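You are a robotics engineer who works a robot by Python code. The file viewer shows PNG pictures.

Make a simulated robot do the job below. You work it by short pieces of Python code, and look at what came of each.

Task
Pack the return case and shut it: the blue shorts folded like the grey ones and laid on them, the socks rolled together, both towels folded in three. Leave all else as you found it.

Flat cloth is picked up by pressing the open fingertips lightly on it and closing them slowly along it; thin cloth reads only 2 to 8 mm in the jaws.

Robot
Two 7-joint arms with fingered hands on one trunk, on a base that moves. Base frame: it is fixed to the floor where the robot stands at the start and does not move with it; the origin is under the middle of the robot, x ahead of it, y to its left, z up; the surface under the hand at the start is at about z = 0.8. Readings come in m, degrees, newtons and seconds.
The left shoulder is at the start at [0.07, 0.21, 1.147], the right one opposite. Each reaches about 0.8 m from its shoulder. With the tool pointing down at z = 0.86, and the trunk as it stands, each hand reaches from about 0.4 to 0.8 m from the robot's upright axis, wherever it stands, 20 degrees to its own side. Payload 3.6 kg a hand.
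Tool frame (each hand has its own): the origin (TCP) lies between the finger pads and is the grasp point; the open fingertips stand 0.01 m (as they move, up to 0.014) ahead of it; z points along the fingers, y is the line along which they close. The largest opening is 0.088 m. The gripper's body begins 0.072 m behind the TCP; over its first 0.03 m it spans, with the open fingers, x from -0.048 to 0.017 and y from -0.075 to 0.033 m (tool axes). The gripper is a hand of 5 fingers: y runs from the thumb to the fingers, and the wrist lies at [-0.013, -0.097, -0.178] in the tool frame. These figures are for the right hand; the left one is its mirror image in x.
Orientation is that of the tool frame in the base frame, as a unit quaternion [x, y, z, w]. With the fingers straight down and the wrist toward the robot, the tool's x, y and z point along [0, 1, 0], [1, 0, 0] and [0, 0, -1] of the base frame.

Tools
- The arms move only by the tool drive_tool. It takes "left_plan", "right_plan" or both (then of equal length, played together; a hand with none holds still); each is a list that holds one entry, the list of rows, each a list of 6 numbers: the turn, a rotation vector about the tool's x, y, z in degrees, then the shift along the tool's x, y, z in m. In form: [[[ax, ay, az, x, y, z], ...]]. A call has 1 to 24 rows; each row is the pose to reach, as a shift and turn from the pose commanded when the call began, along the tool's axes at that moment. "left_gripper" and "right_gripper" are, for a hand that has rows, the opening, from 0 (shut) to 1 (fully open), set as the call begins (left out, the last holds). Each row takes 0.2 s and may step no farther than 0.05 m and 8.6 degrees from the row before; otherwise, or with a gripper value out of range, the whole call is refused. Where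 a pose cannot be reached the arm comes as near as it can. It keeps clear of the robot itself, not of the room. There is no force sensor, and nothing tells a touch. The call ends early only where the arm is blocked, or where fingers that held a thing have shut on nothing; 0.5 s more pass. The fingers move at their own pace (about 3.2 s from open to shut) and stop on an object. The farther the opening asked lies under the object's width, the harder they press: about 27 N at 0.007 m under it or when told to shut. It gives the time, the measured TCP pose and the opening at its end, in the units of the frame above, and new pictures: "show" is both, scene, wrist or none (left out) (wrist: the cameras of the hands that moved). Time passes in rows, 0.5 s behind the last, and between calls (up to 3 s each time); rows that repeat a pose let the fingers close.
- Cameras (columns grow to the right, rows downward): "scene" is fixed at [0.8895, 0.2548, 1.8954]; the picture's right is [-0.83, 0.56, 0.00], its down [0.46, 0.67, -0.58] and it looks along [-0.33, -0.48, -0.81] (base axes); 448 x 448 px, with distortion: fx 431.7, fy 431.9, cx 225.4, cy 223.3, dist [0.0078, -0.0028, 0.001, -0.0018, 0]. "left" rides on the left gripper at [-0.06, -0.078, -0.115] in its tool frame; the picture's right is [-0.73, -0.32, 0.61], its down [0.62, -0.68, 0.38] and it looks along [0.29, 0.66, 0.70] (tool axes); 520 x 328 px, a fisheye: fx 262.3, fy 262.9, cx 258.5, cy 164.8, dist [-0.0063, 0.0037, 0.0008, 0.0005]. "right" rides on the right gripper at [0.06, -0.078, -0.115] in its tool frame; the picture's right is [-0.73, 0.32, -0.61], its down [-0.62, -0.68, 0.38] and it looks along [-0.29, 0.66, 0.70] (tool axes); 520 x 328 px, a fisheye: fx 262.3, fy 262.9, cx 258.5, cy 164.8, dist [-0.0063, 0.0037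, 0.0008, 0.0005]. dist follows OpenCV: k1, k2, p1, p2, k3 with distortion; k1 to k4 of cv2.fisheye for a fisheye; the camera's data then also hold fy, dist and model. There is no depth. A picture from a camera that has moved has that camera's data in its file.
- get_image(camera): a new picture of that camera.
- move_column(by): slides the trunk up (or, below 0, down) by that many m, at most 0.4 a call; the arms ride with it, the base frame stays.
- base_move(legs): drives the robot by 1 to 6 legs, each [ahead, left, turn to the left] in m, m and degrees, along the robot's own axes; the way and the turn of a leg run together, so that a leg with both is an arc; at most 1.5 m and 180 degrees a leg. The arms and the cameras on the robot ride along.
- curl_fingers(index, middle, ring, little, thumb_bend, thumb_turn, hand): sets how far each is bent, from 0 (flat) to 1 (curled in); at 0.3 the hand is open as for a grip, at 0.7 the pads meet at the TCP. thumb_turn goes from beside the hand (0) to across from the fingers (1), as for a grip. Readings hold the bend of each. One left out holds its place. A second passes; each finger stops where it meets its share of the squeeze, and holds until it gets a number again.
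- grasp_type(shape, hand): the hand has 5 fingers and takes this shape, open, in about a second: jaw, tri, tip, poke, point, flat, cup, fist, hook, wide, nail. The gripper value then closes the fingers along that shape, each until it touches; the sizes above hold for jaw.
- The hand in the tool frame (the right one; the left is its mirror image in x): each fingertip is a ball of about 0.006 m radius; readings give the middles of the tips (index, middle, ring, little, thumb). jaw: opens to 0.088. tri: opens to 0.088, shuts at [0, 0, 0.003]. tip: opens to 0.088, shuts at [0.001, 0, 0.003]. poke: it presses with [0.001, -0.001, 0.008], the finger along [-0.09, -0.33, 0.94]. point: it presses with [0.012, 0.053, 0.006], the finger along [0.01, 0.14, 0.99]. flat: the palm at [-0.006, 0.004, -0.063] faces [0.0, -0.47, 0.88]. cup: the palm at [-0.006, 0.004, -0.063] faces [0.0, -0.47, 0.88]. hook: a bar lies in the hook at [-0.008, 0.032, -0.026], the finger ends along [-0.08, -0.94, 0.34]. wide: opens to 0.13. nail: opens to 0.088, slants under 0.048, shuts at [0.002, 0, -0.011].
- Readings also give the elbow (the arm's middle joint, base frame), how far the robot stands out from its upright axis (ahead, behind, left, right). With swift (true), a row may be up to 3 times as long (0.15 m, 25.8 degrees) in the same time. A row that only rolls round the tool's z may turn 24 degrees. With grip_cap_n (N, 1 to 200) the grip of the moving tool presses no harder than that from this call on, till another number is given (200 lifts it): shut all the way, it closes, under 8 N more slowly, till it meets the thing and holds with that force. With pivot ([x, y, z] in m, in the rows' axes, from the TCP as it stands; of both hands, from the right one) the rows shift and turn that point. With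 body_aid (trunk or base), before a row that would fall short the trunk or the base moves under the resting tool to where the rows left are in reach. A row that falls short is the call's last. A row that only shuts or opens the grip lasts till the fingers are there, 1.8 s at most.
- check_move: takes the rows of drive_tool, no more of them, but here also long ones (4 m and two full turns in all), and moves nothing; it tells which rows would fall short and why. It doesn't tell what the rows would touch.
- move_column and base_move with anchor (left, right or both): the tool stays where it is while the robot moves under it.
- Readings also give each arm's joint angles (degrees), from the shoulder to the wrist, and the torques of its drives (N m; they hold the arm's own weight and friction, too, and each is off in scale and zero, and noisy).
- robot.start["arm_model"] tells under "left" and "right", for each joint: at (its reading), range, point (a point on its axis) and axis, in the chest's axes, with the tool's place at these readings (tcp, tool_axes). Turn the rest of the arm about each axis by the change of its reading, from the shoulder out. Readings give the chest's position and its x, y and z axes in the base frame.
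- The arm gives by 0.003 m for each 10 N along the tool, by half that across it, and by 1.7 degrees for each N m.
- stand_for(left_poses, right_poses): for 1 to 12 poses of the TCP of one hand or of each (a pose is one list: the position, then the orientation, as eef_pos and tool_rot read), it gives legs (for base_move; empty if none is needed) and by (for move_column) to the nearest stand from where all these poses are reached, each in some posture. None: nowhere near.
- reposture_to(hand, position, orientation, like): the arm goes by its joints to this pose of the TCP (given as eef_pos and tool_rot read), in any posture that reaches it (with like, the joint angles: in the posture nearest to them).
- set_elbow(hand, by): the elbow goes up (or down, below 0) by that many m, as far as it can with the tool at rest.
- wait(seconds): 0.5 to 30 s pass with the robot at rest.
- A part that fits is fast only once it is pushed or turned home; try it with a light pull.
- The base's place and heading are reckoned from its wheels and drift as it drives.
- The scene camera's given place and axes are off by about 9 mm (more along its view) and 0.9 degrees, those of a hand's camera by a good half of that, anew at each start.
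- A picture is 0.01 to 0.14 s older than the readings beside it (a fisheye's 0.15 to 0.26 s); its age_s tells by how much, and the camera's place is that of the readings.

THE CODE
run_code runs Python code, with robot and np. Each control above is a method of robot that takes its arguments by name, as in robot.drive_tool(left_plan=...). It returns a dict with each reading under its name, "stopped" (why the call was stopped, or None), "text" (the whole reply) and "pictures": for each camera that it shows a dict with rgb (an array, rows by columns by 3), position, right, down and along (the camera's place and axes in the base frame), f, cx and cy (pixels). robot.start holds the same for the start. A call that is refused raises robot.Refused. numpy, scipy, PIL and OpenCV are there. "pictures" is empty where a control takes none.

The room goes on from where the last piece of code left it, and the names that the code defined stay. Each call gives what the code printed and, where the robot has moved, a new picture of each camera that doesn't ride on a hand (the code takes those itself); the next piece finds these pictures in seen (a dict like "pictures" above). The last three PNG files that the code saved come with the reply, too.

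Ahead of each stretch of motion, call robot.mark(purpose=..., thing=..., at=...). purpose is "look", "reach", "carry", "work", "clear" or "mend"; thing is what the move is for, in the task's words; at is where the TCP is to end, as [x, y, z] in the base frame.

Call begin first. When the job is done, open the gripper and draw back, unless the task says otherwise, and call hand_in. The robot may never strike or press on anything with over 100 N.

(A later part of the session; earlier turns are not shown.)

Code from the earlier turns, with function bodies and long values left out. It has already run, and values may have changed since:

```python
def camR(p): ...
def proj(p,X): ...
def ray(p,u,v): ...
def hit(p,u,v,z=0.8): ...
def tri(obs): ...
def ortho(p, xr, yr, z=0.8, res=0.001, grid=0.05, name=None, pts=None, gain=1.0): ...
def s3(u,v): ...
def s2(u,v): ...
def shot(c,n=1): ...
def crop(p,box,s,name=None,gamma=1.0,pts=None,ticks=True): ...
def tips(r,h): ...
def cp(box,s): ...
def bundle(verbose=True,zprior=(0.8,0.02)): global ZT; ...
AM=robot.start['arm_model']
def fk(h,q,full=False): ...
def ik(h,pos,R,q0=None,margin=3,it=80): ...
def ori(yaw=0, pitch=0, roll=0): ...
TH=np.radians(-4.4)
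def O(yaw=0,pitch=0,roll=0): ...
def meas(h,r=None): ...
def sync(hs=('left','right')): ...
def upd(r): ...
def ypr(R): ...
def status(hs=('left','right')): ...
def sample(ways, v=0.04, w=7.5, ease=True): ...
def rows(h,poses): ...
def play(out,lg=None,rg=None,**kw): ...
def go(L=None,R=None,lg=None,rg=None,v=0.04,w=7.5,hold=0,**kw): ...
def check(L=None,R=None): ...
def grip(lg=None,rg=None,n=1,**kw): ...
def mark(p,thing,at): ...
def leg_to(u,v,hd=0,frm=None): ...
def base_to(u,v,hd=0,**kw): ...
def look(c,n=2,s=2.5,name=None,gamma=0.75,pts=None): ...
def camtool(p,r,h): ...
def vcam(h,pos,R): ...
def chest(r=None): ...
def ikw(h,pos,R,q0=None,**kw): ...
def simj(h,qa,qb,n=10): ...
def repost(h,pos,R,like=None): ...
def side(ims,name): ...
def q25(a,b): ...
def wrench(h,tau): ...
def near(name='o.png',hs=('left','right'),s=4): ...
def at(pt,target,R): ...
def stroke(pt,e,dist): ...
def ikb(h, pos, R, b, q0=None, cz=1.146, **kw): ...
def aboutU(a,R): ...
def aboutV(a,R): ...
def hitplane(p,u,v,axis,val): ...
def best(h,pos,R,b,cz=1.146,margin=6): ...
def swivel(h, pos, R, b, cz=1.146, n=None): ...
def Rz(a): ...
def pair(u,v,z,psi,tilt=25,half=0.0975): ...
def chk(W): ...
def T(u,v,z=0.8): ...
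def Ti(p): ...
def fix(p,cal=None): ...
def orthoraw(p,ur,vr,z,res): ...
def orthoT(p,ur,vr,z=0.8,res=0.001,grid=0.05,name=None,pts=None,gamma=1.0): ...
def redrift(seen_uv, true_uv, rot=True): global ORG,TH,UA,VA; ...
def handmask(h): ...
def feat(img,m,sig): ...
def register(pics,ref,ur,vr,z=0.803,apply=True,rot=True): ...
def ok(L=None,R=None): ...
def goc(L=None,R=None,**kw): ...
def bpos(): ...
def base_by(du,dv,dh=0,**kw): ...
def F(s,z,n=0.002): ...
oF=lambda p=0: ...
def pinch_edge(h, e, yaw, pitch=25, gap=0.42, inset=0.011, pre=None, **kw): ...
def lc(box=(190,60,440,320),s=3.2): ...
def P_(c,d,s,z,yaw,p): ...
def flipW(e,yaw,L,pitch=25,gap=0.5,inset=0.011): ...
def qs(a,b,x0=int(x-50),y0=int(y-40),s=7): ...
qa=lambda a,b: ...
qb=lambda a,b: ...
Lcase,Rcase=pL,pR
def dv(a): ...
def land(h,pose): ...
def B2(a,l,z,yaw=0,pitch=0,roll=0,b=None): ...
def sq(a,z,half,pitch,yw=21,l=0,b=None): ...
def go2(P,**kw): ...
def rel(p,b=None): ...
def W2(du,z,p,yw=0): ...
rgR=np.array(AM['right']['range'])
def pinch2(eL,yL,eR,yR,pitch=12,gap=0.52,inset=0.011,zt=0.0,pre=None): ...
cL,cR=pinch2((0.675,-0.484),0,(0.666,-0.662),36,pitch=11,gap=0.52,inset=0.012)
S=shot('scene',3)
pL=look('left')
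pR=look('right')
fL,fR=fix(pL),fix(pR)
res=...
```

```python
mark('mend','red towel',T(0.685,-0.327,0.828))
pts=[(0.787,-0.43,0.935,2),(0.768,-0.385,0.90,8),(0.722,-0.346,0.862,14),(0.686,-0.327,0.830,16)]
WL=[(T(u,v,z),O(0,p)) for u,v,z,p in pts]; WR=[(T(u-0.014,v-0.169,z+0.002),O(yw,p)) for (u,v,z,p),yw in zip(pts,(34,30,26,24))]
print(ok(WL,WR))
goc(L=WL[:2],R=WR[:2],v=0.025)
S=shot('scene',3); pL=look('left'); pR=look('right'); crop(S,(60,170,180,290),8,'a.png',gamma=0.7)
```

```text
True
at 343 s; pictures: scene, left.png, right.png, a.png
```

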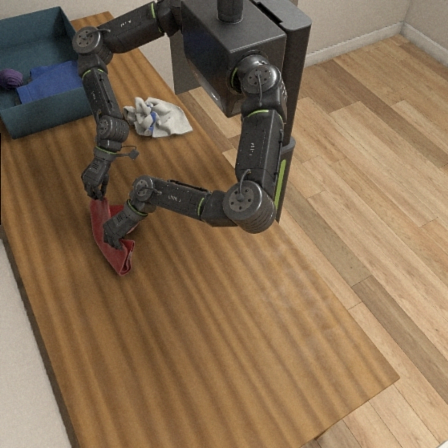

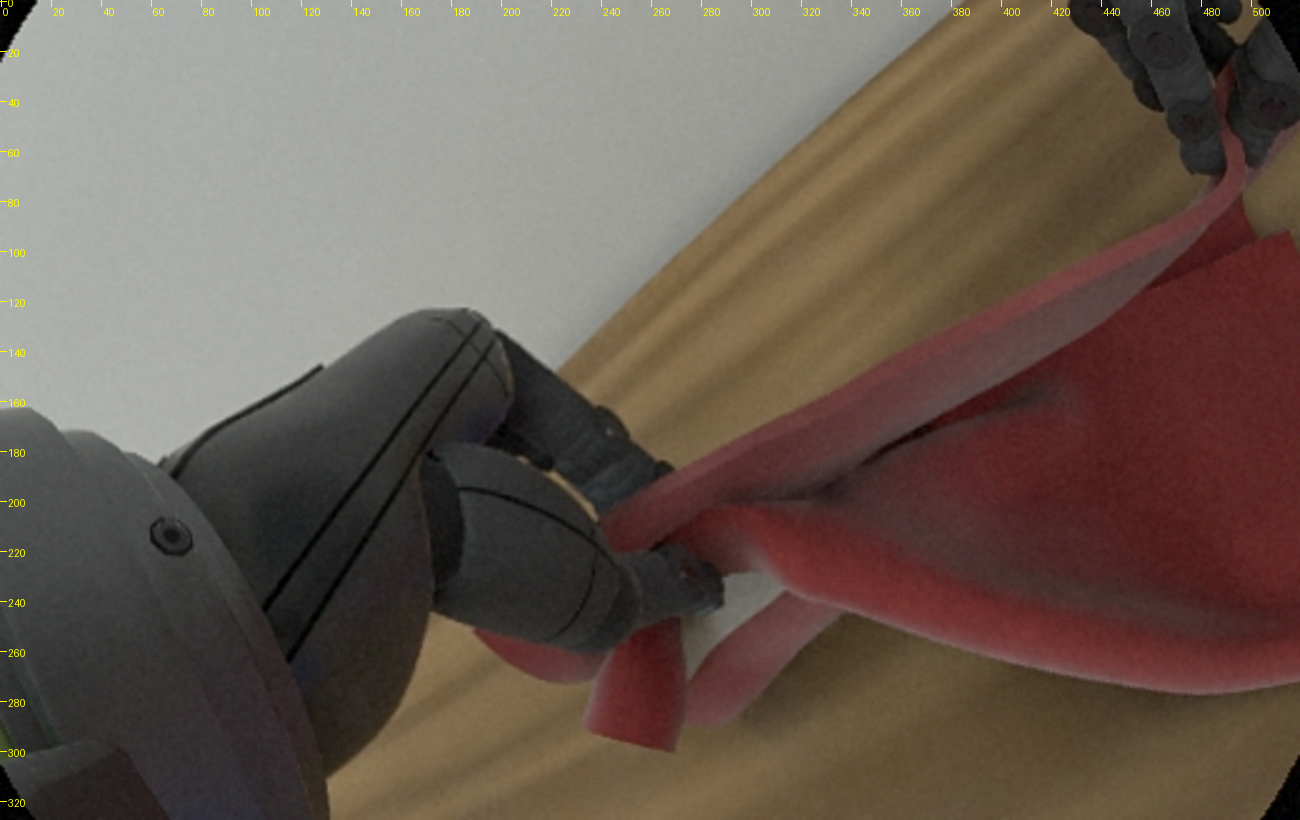

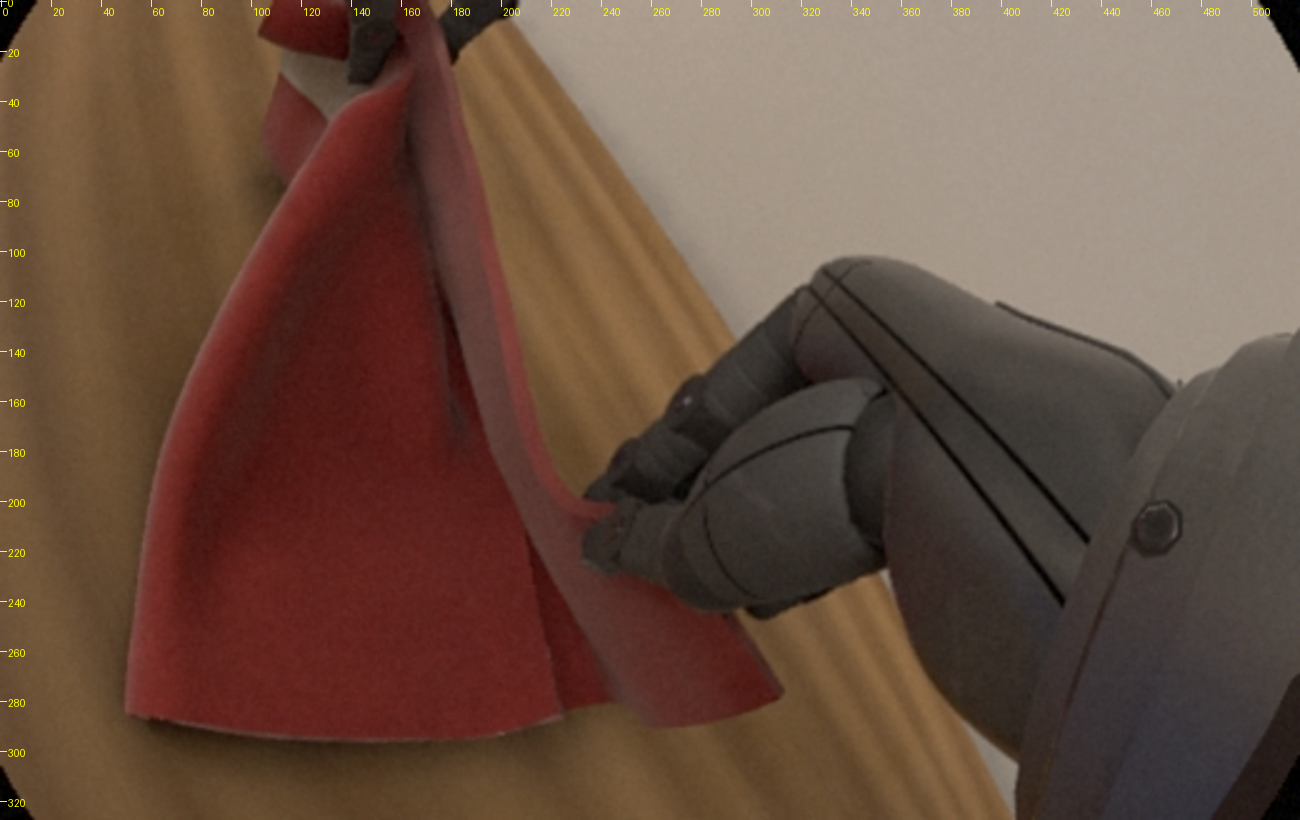

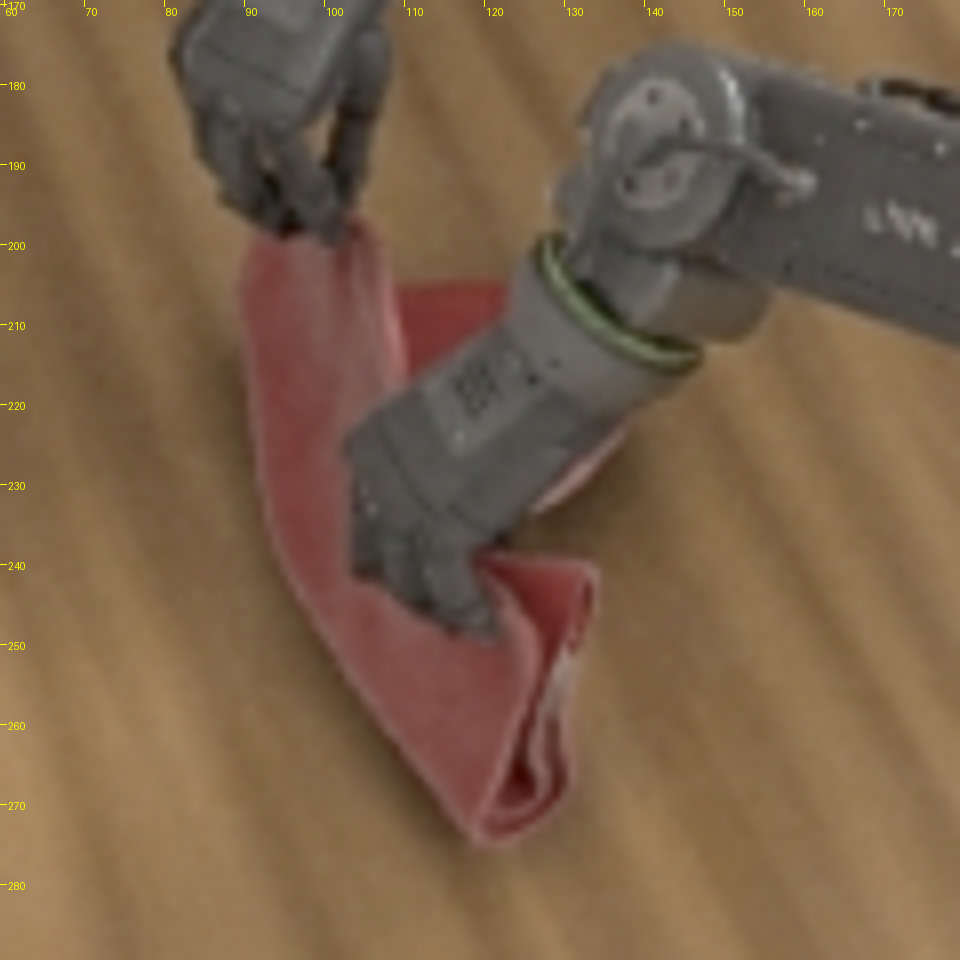

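```python
fL,fR=fix(pL),fix(pR)
print('F1 corner',Ti(hit(fR,*q25(128,713),0.812)).round(3),'inner hem corner',Ti(hit(fR,*q25(565,717),0.81)).round(3),Ti(hit(fL,*q25(1288,232),0.81)).round(3))
print('F1',[Ti(hit(fR,*q25(*a),0.82)).round(3) for a in [(138,620),(160,470)]])
print('F2 left',[Ti(hit(fix(S),60+a/8-.5,170+b/8-.5,0.812)).round(3) for a,b in [(490,848),(272,530),(245,400)]])
a=orthoT(fR,(0.6,0.88),(-0.65,-0.28),0.81,0.0006,gamma=0.7); b=orthoT(fix(S),(0.6,0.88),(-0.65,-0.28),0.81,0.0006,gamma=0.7); side([a,b],'a.png')
```

```text
F1 corner [ 0.648 -0.535  0.812] inner hem corner [ 0.774 -0.6    0.81 ] [ 0.769 -0.605  0.81 ]
F1 [array([ 0.661, -0.515,  0.82 ]), array([ 0.683, -0.476,  0.82 ])]
F2 left [array([ 0.808, -0.332,  0.812]), array([ 0.828, -0.5  ,  0.812]), array([ 0.815, -0.563,  0.812])]
at 343 s; pictures: a.png
```

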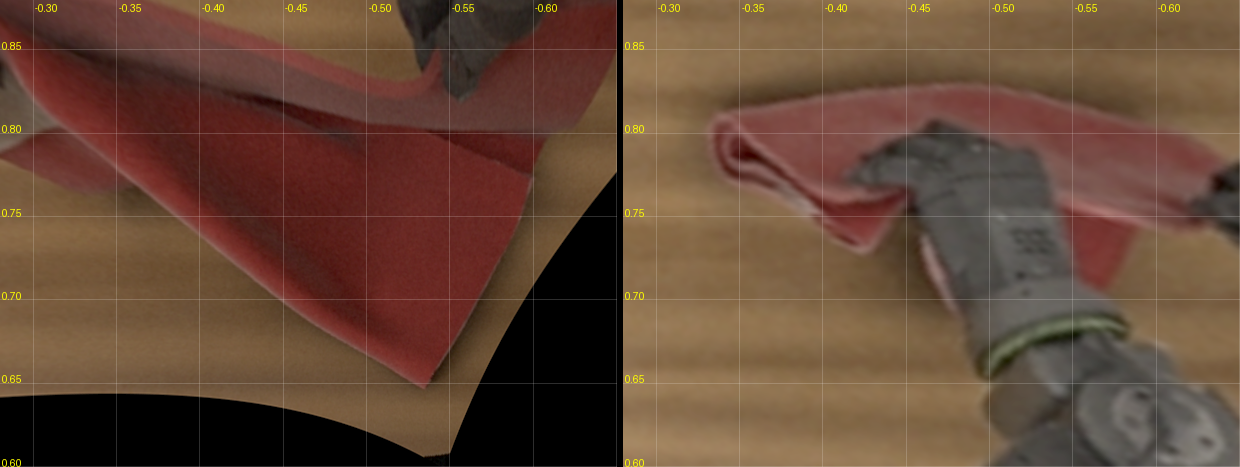

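```python
pts=[(0.728,-0.348,0.864,12),(0.692,-0.327,0.830,14)]
WL=[(T(u,v,z),O(0,p)) for u,v,z,p in pts]; WR=[(T(u-0.02,v-0.168,z+0.002),O(yw,p)) for (u,v,z,p),yw in zip(pts,(27,24))]
goc(L=WL,R=WR,v=0.022)
S=shot('scene',3); pL=look('left'); pR=look('right'); crop(S,(80,190,200,310),8,'a.png',gamma=0.7); status(['left','right'])
```

```text
left uvz [ 0.693  -0.3268  0.8294] ypr [-0.1 13.8 -0.2] err mm [ 1.   0.2 -0.6] gap 0.0 q [51.6, 67.0, -102.8, 118.1, -14.1, -52.5, 104.0] elb [0.415, -0.121, 1.151]
right uvz [ 0.6727 -0.4949  0.8319] ypr [24.  14.   0.2] err mm [ 0.7  0.1 -0.1] gap 0.0 q [54.4, 13.5, -105.0, 102.1, -2.7, -69.5, 89.9] elb [0.52, -0.861, 1.063]
base [ 0.254 -0.587] -0.3 chest z 1.2463 t 344.8
at 345 s; pictures: scene, left.png, right.png, a.png
```

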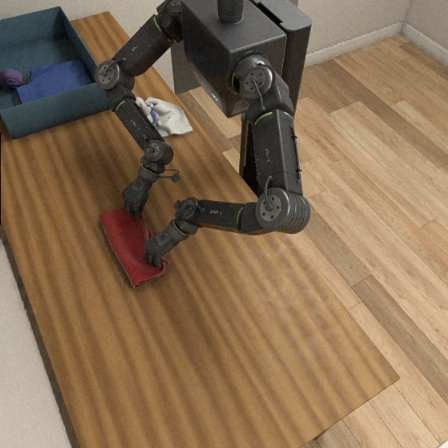

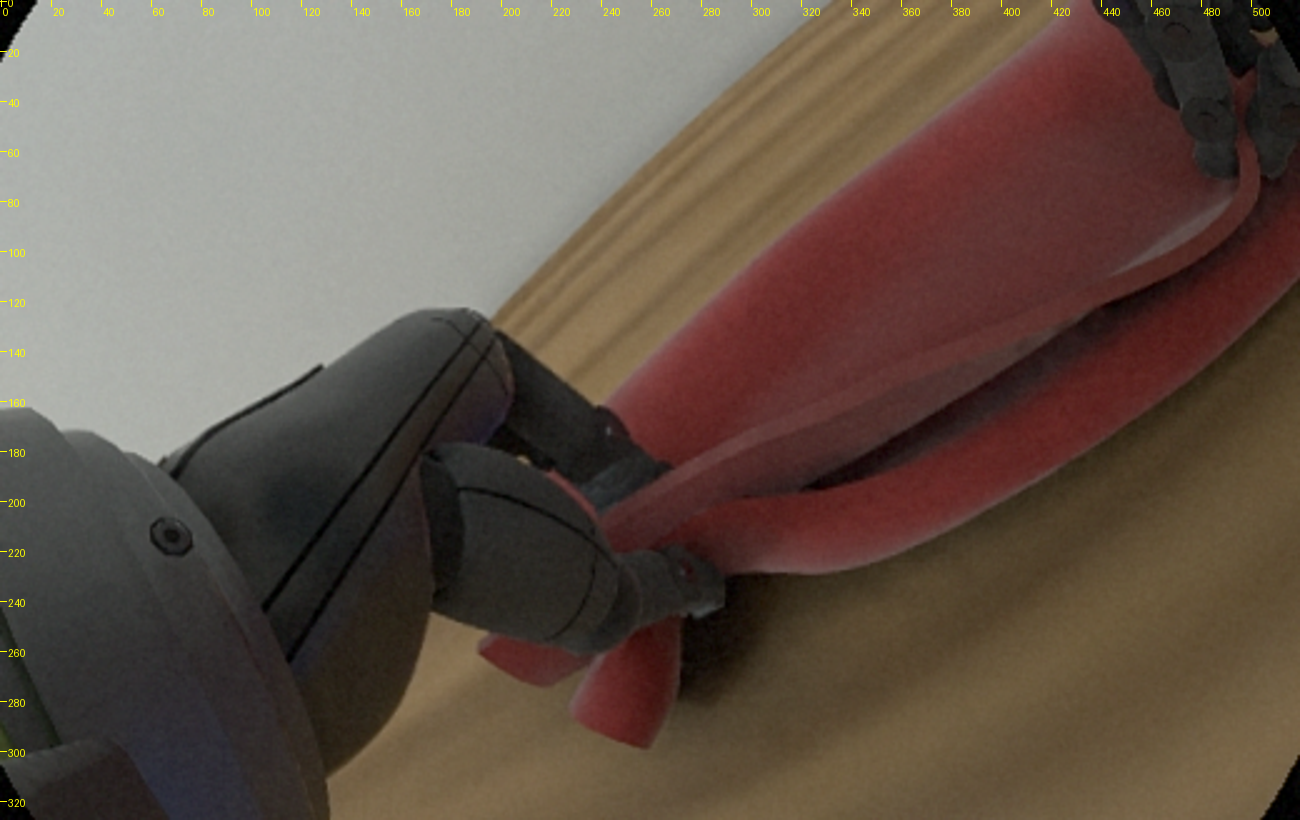

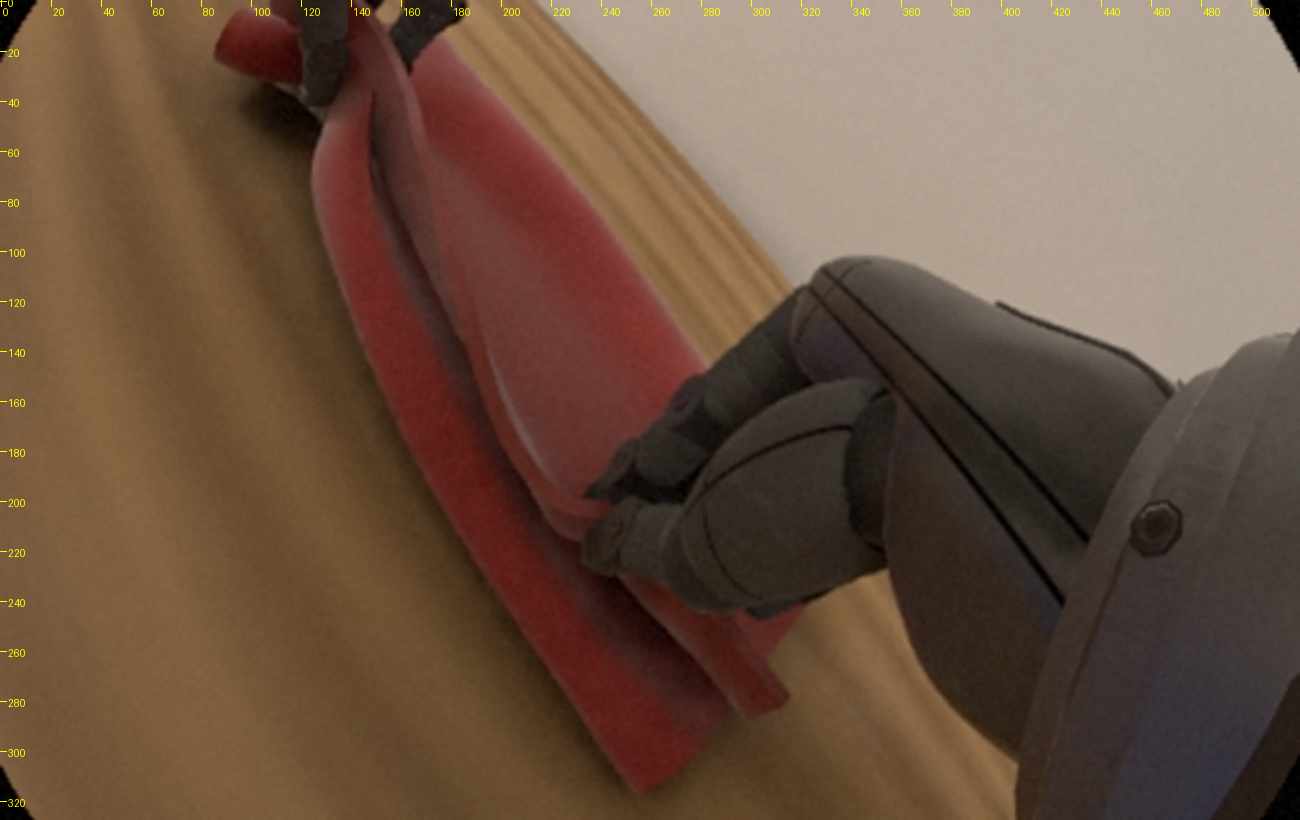

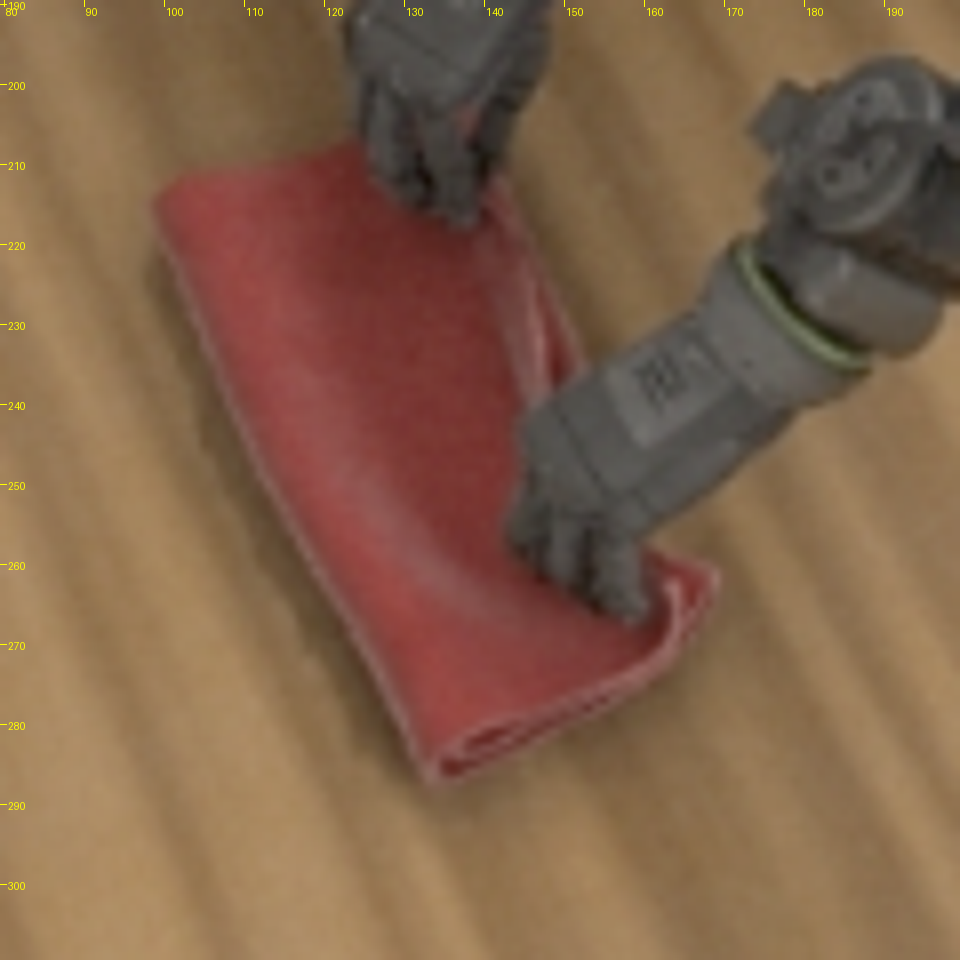

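```python
fL,fR=fix(pL),fix(pR)
F1=[Ti(hit(fR,*q25(*a),0.81)).round(3) for a in [(640,792),(500,598),(400,425),(330,260)]]; print(F1)
mark('mend','red towel',T(0.675,-0.495,0.812))
grip(rg=0.3,n=3)
goc(R=[(T(0.662,-0.497,0.846),O(22,10)),(T(0.662,-0.492,0.852),O(20,3))],rg=0.66,v=0.015,hold=2)
pR=look('right'); pL=look('left'); status(['right'])
fR=fix(pR)
orthoT(fR,(0.60,0.82),(-0.60,-0.38),0.812,0.0004,gamma=0.7,name='a.png')
```

```text
[array([ 0.647, -0.545,  0.81 ]), array([ 0.651, -0.491,  0.81 ]), array([ 0.656, -0.444,  0.81 ]), array([ 0.665, -0.393,  0.81 ])]
right uvz [ 0.6621 -0.4923  0.8518] ypr [19.9  3.   0.2] err mm [ 0.1 -0.3 -0.2] gap 0.0573 q [57.4, 10.8, -100.3, 103.3, 14.5, -76.4, 85.1] elb [0.533, -0.847, 1.077]
base [ 0.254 -0.587] -0.3 chest z 1.2468 t 347.4
at 347 s; pictures: scene, right.png, left.png, a.png
```

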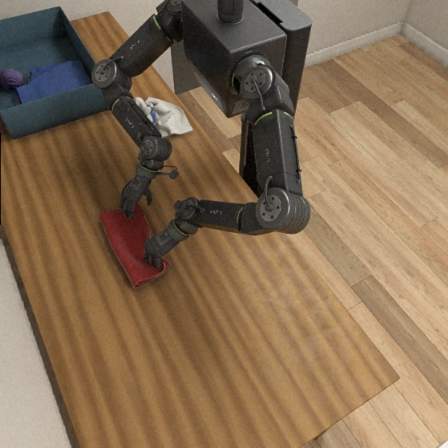

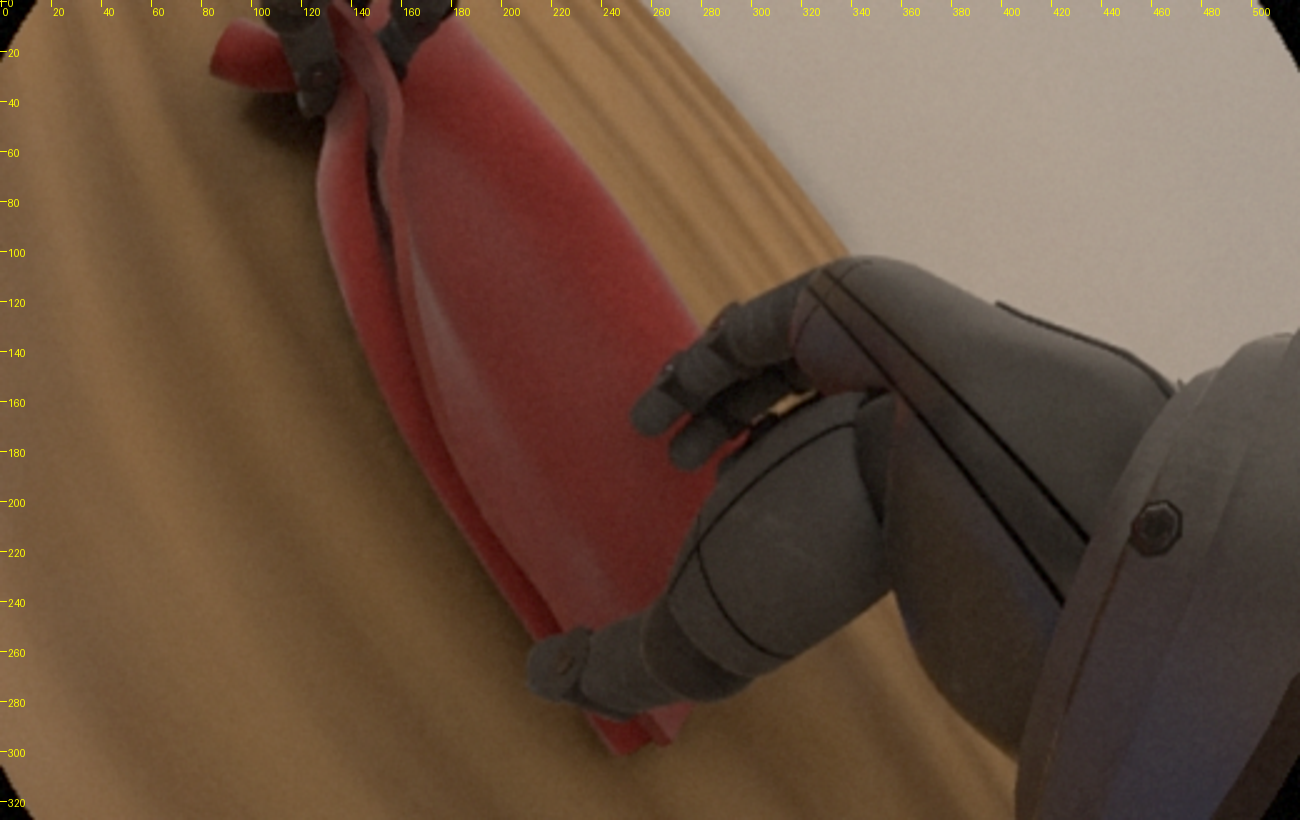

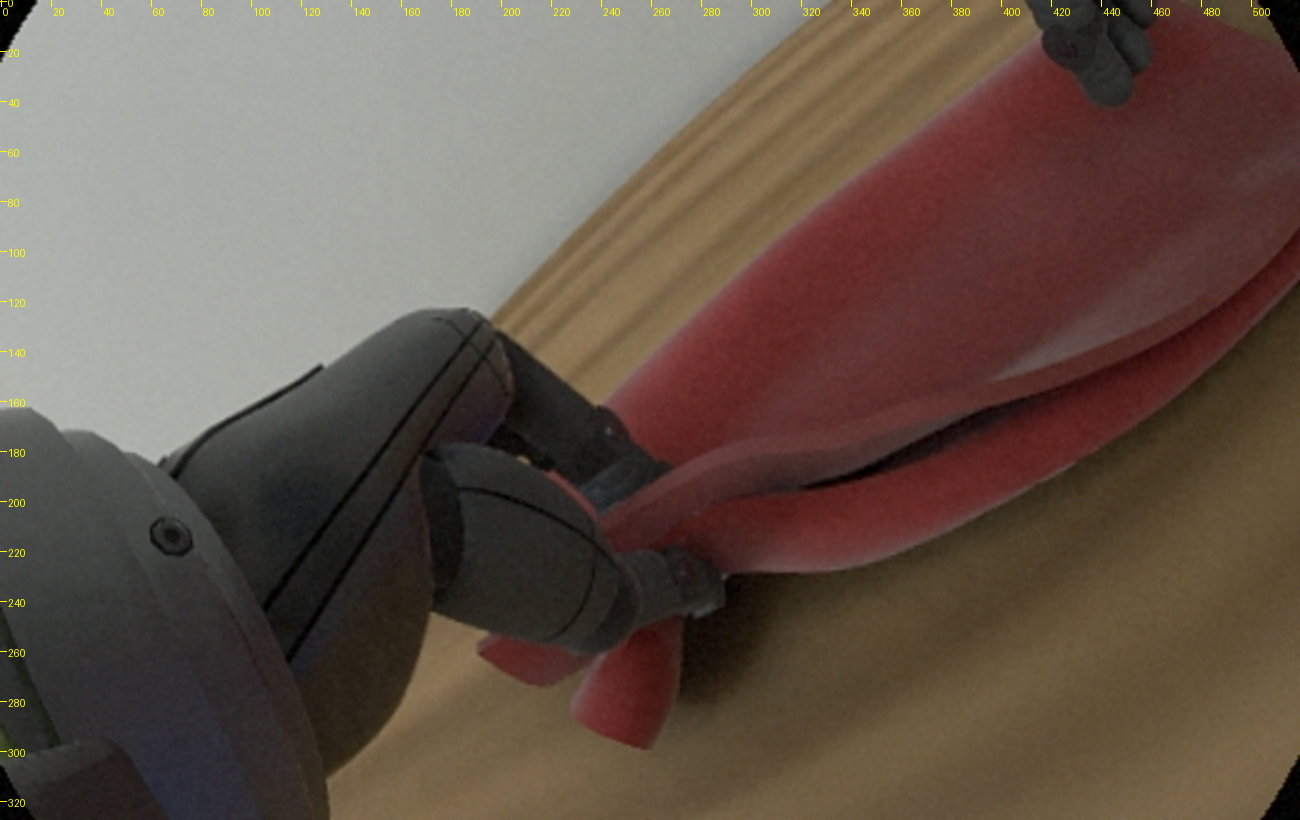

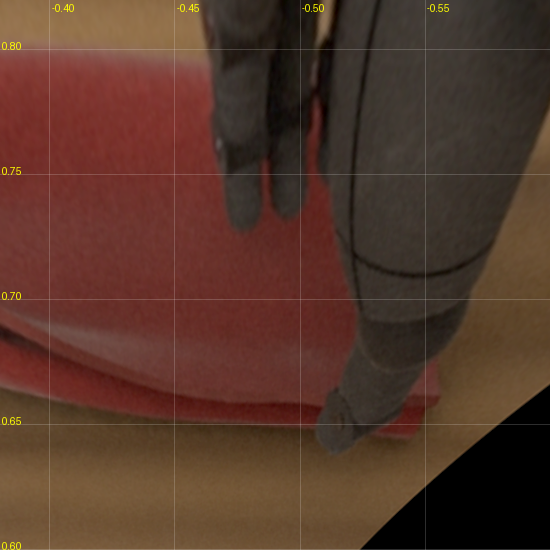

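```python
cR=np.array([0.673,-0.492])
goc(R=[(T(*cR,0.84),O(18,0)),(T(*cR,0.8118),O(18,0))],v=0.016)
grip(rg=0,n=11); status(['right'])
mark('carry','red towel',T(0.75,-1.48,0.825))
goc(L=[(T(0.70,-0.329,0.845),O(0,10)),(T(0.735,-0.335,0.89),O(0,5))],R=[(T(0.68,-0.494,0.842),O(18,0)),(T(0.717,-0.50,0.89),O(20,0))],v=0.02)
S=shot('scene',3); pL=look('left'); pR=look('right'); crop(S,(70,180,190,300),8,'a.png',gamma=0.7); status(['left','right'])
```

```text
right uvz [ 0.6741 -0.4907  0.8155] ypr [18.2  0.5  0.3] err mm [1.1 1.3 3.7] gap 0.0139 q [54.5, 8.7, -100.0, 94.2, 15.0, -71.6, 83.9] elb [0.525, -0.836, 1.064]
base [ 0.254 -0.587] -0.3 chest z 1.2469 t 354.1
left uvz [ 0.7356 -0.3349  0.8896] ypr [-0.2  5.  -0.2] err mm [ 0.6  0.1 -0.4] gap 0.0 q [66.4, 66.2, -100.2, 118.7, 18.7, -52.6, 82.8] elb [0.44, -0.124, 1.182]
right uvz [ 0.7173 -0.4995  0.8901] ypr [19.9  0.   0.2] err mm [0.3 0.5 0.1] gap 0.0133 q [64.0, 11.6, -94.8, 98.5, 27.0, -72.8, 76.5] elb [0.551, -0.852, 1.111]
base [ 0.253 -0.587] -0.3 chest z 1.2472 t 355.7
at 356 s; pictures: scene, left.png, right.png, a.png
```

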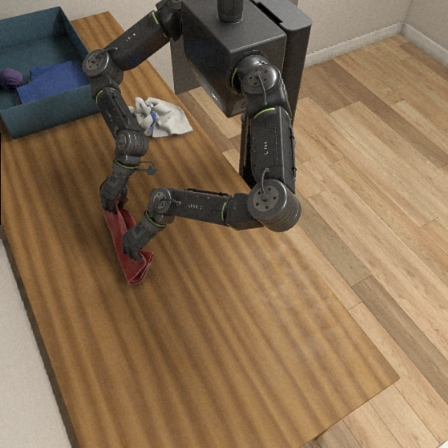

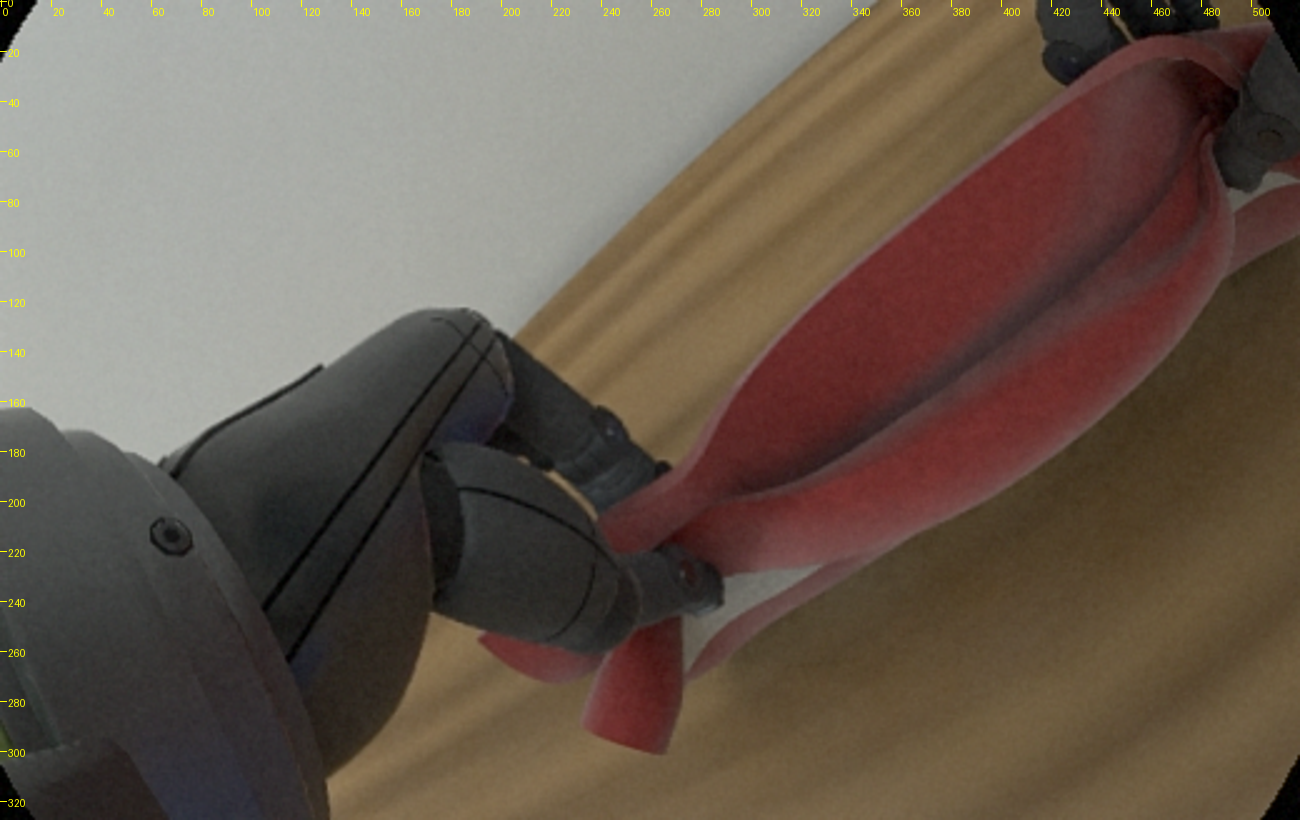

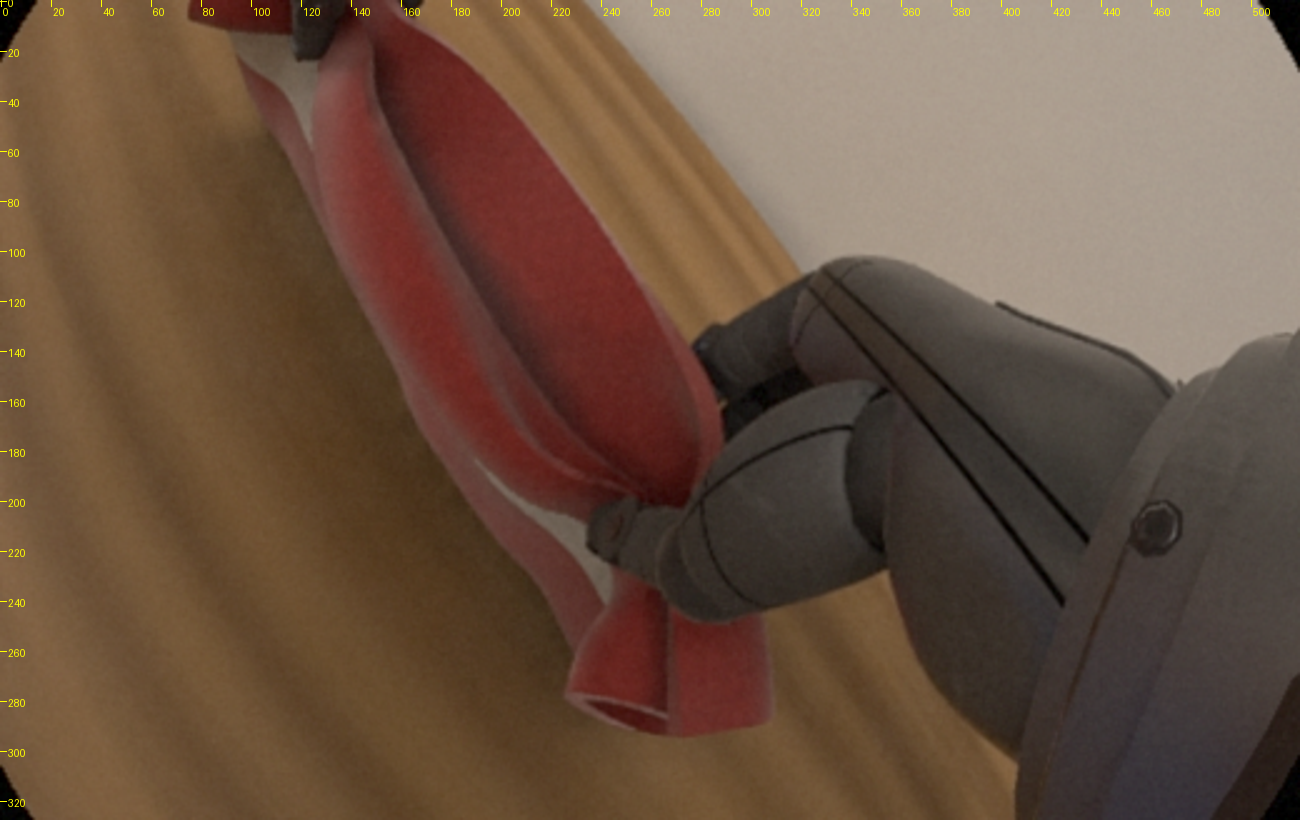

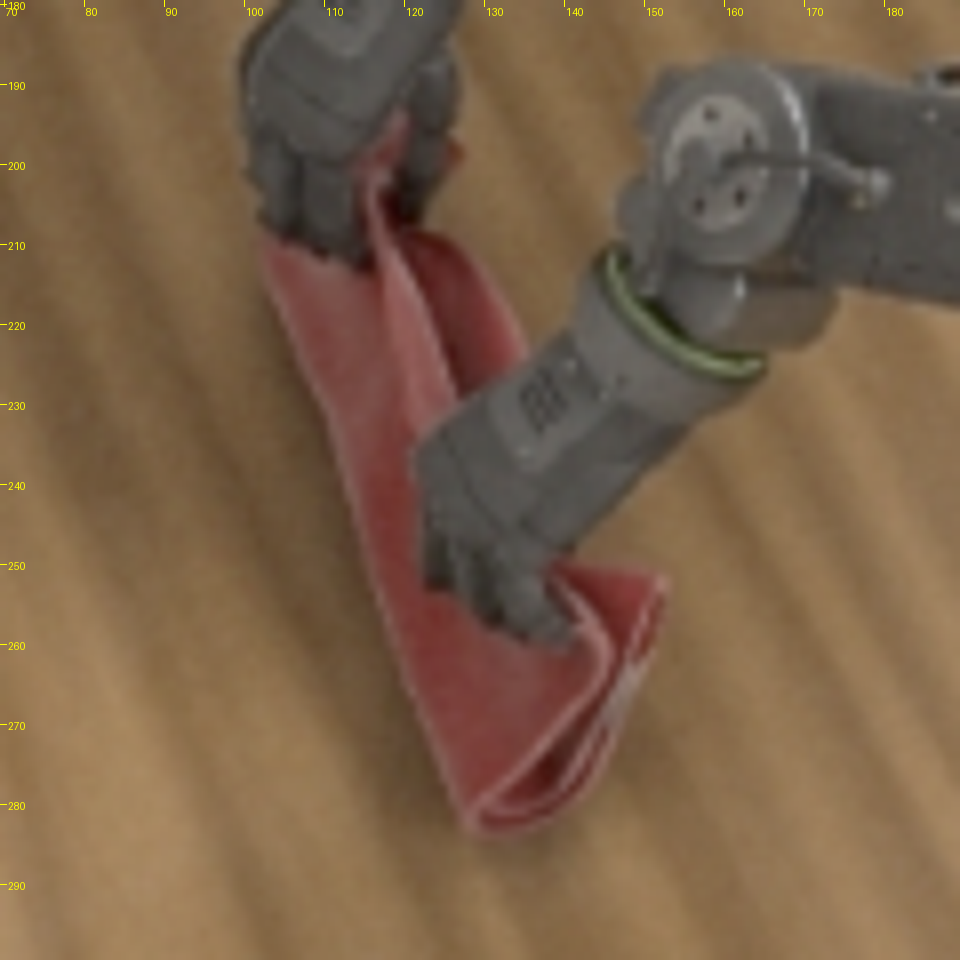

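```python
def base_path(ps,**kw):
    legs=[]; frm=None
    for u,v,h in ps:
        legs.append(leg_to(u,v,h,frm)); t=T(u,v); frm=[t[0],t[1],h+np.degrees(TH)]
    r=robot.base_move(legs=legs,**kw); upd(r); sync(); print(r['stopped'],np.round(bpos(),3)); return r
mark('carry','red towel',T(0.75,-1.48,0.825))
go2([(B2(0.54,0.21,0.98,-10,4),B2(0.505,0.048,0.98,10,2)),(B2(0.60,0.15,1.09,-18,5),B2(0.548,-0.007,1.09,3,3))],v=0.035)
base_path([(0.222,-0.83,-26),(0.236,-1.08,-52)])
S=shot('scene',3); pL=look('left'); pR=look('right'); status(['left','right'])
```

```text
None [  0.24   -1.08  -50.565]
left uvz [ 0.7412 -1.4509  1.0888] ypr [-68.5   4.9  -0. ] err mm [0. 0. 0.] gap 0.0 q [94.1, 47.0, -93.3, 101.0, 64.5, -56.4, 44.6] elb [0.7, -1.072, 1.263]
right uvz [ 0.5874 -1.5093  1.0888] ypr [-47.3   3.   -0. ] err mm [0. 0. 0.] gap 0.0115 q [107.7, 21.4, -107.8, 104.2, 61.8, -69.6, 88.4] elb [0.17, -1.549, 1.329]
base [ 0.24 -1.08] -50.6 chest z 1.2478 t 362.4
at 364 s; pictures: scene, left.png, right.png
```

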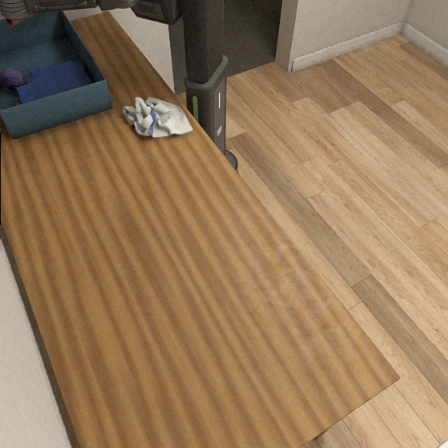

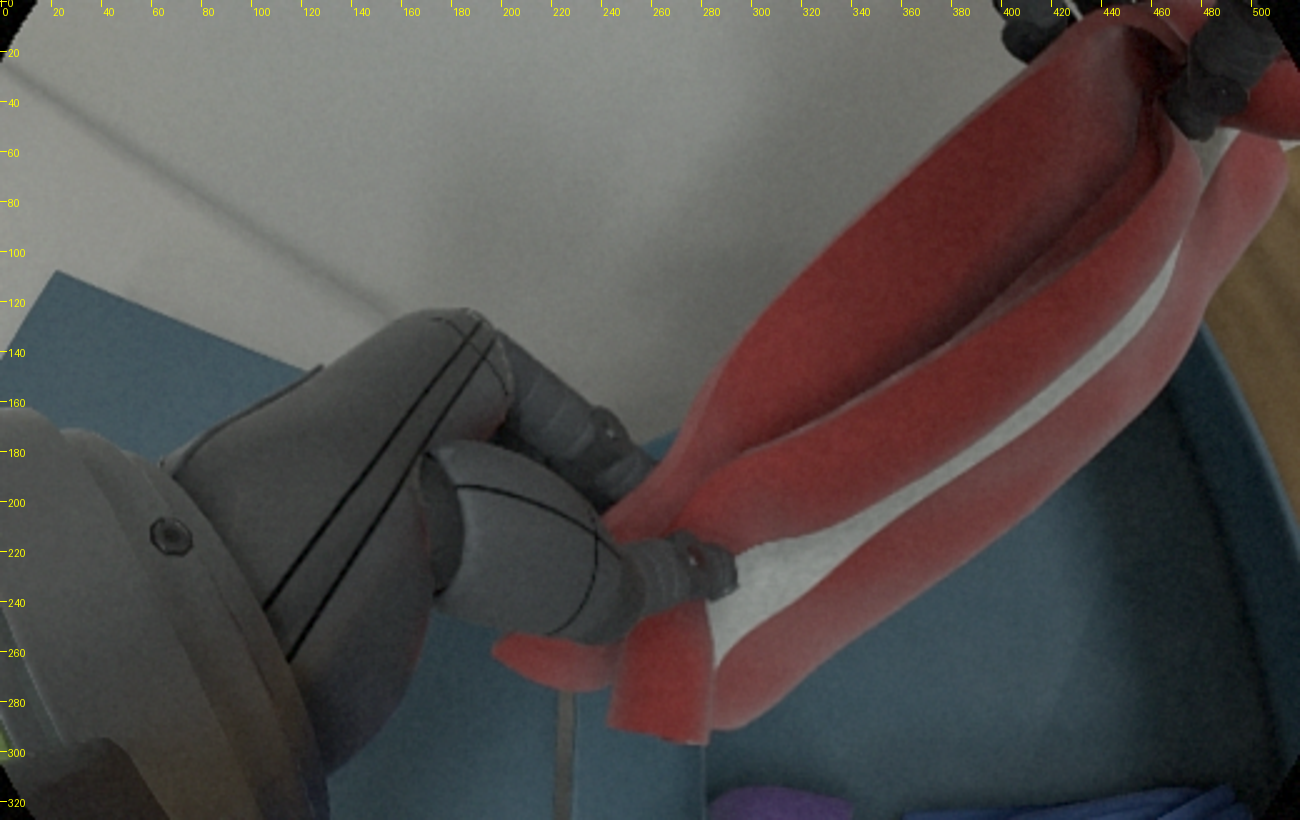

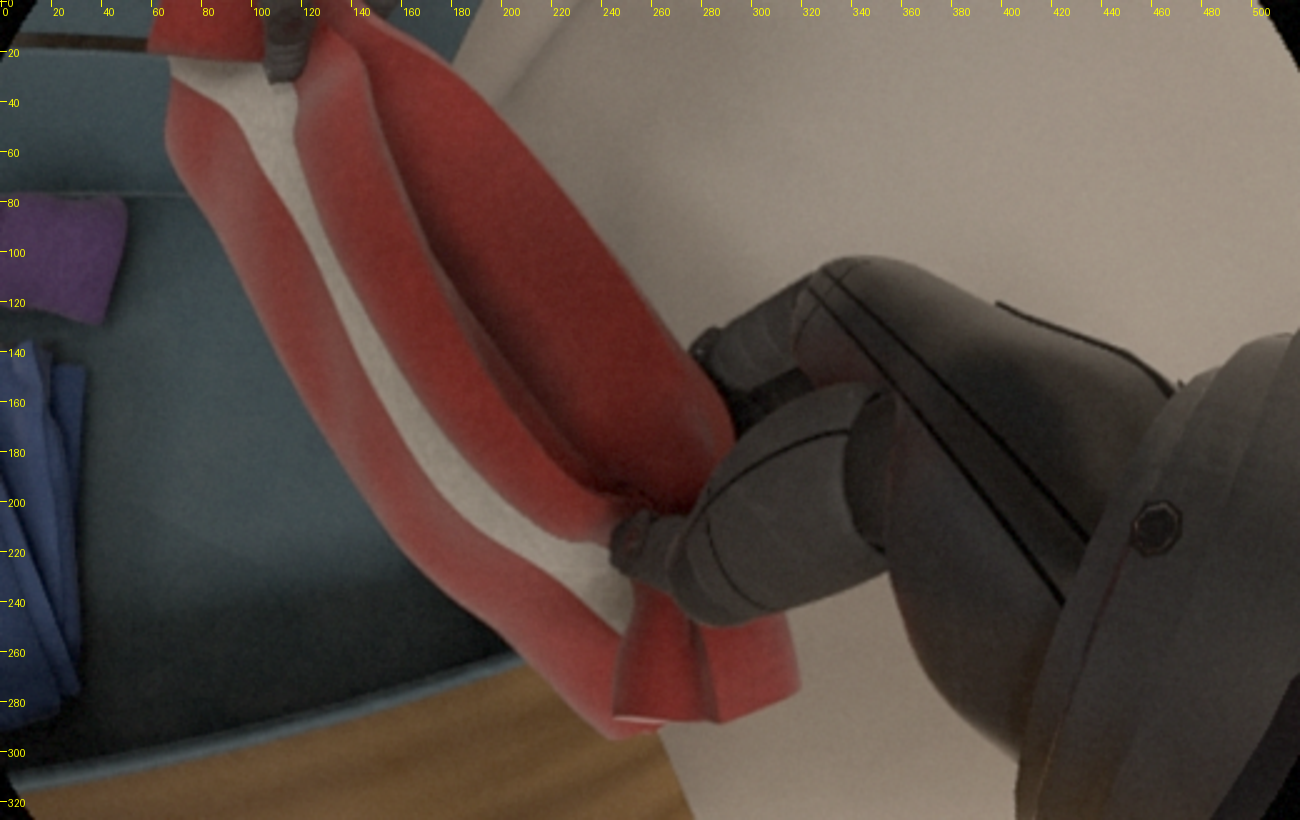

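```python
fL,fR=fix(pL),fix(pR); fRc=fix(Rcase)
print('near rim R',[Ti(hit(fR,*q25(*a),0.93)).round(3) for a in [(20,778),(260,728),(515,658)]])
print('near rim L',[Ti(hit(fL,*q25(*a),0.93)).round(3) for a in [(1205,335),(1250,430),(1297,540)]])
print('far floor R',[Ti(hit(fR,*q25(*a),0.806)).round(3) for a in [(10,191),(180,194)]],'L',[Ti(hit(fL,*q25(*a),0.806)).round(3) for a in [(705,750),(703,810)]])
print('far rim R',[Ti(hit(fR,*q25(*a),0.93)).round(3) for a in [(15,50),(160,55)]],'L',[Ti(hit(fL,*q25(*a),0.93)).round(3) for a in [(575,700),(573,810)]])
print('leg corner low',Ti(hit(fR,*q25(85,366),0.818)).round(3),'was (0.772,-1.381)+(0.005,-0.011)')
print('socks',Ti(hit(fR,*q25(103,325),0.815)).round(3),Ti(hit(fR,*q25(127,205),0.82)).round(3))
print('lid corner',hitplane(fL,*q25(57,271),2,1.30))
for nm,a,b in [('left bottom',(735,728),(165,140))]:
    X,res=tri([(fL,*q25(*a)),(fR,*q25(*b))]); print(nm,Ti(X).round(3),res)
```

```text
near rim R [array([ 0.563, -1.337,  0.93 ]), array([ 0.565, -1.438,  0.93 ]), array([ 0.565, -1.558,  0.93 ])]
near rim L [array([ 0.566, -1.543,  0.93 ]), array([ 0.566, -1.494,  0.93 ]), array([ 0.564, -1.444,  0.93 ])]
far floor R [array([ 0.932, -1.302,  0.806]), array([ 0.931, -1.439,  0.806])] L [array([ 0.927, -1.431,  0.806]), array([ 0.929, -1.387,  0.806])]
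far rim R [array([ 0.931, -1.31 ,  0.93 ]), array([ 0.933, -1.407,  0.93 ])] L [array([ 0.934, -1.452,  0.93 ]), array([ 0.932, -1.386,  0.93 ])]
leg corner low [ 0.783 -1.376  0.818] was (0.772,-1.381)+(0.005,-0.011)
socks [ 0.813 -1.387  0.815] [ 0.907 -1.398  0.82 ]
lid corner [ 1.0907 -1.6317  1.3   ]
left bottom [ 0.777 -1.417  1.006] [0.0012 0.0012]
at 364 s; pictures: none, as the robot has not moved
```

```python
def C2(v,z,p,uL=0.837,uR=0.671,yl=-84,yr=-58): return ((T(uL,v,z),O(yl,p+4)),(T(uR,v-0.002,z),O(yr,p)))
P=[((T(0.81,-1.515,1.045),O(-78,6)),(T(0.646,-1.538,1.045),O(-54,3))),C2(-1.552,0.96,4),C2(-1.553,0.918,6),C2(-1.532,0.888,9),C2(-1.495,0.856,13),C2(-1.462,0.829,16)]
Pw=[C2(-1.445,0.84,14),C2(-1.432,0.875,8),C2(-1.44,0.99,2)]
print(ok([p[0] for p in P+Pw],[p[1] for p in P+Pw]))
mark('carry','red towel',T(0.755,-1.462,0.829))
go2(P[:3],v=[0.035,0.035,0.025])
pL=look('left'); pR=look('right'); status(['left','right'])
```

```text
True
left uvz [ 0.8383 -1.5529  0.9162] ypr [-84.3   9.9  -0.3] err mm [ 1.3  0.1 -1.8] gap 0.0 q [70.1, 13.7, -73.1, 23.4, 102.5, -36.9, -43.3] elb [0.611, -1.215, 1.153]
right uvz [ 0.6724 -1.5526  0.9183] ypr [-57.7   6.   -0.1] err mm [1.4 2.4 0.3] gap 0.0115 q [85.8, 1.2, -116.9, 65.8, 48.1, -58.6, 96.2] elb [0.267, -1.501, 1.213]
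base [ 0.24 -1.08] -50.6 chest z 1.2484 t 369.2
at 370 s; pictures: scene, left.png, right.png
```

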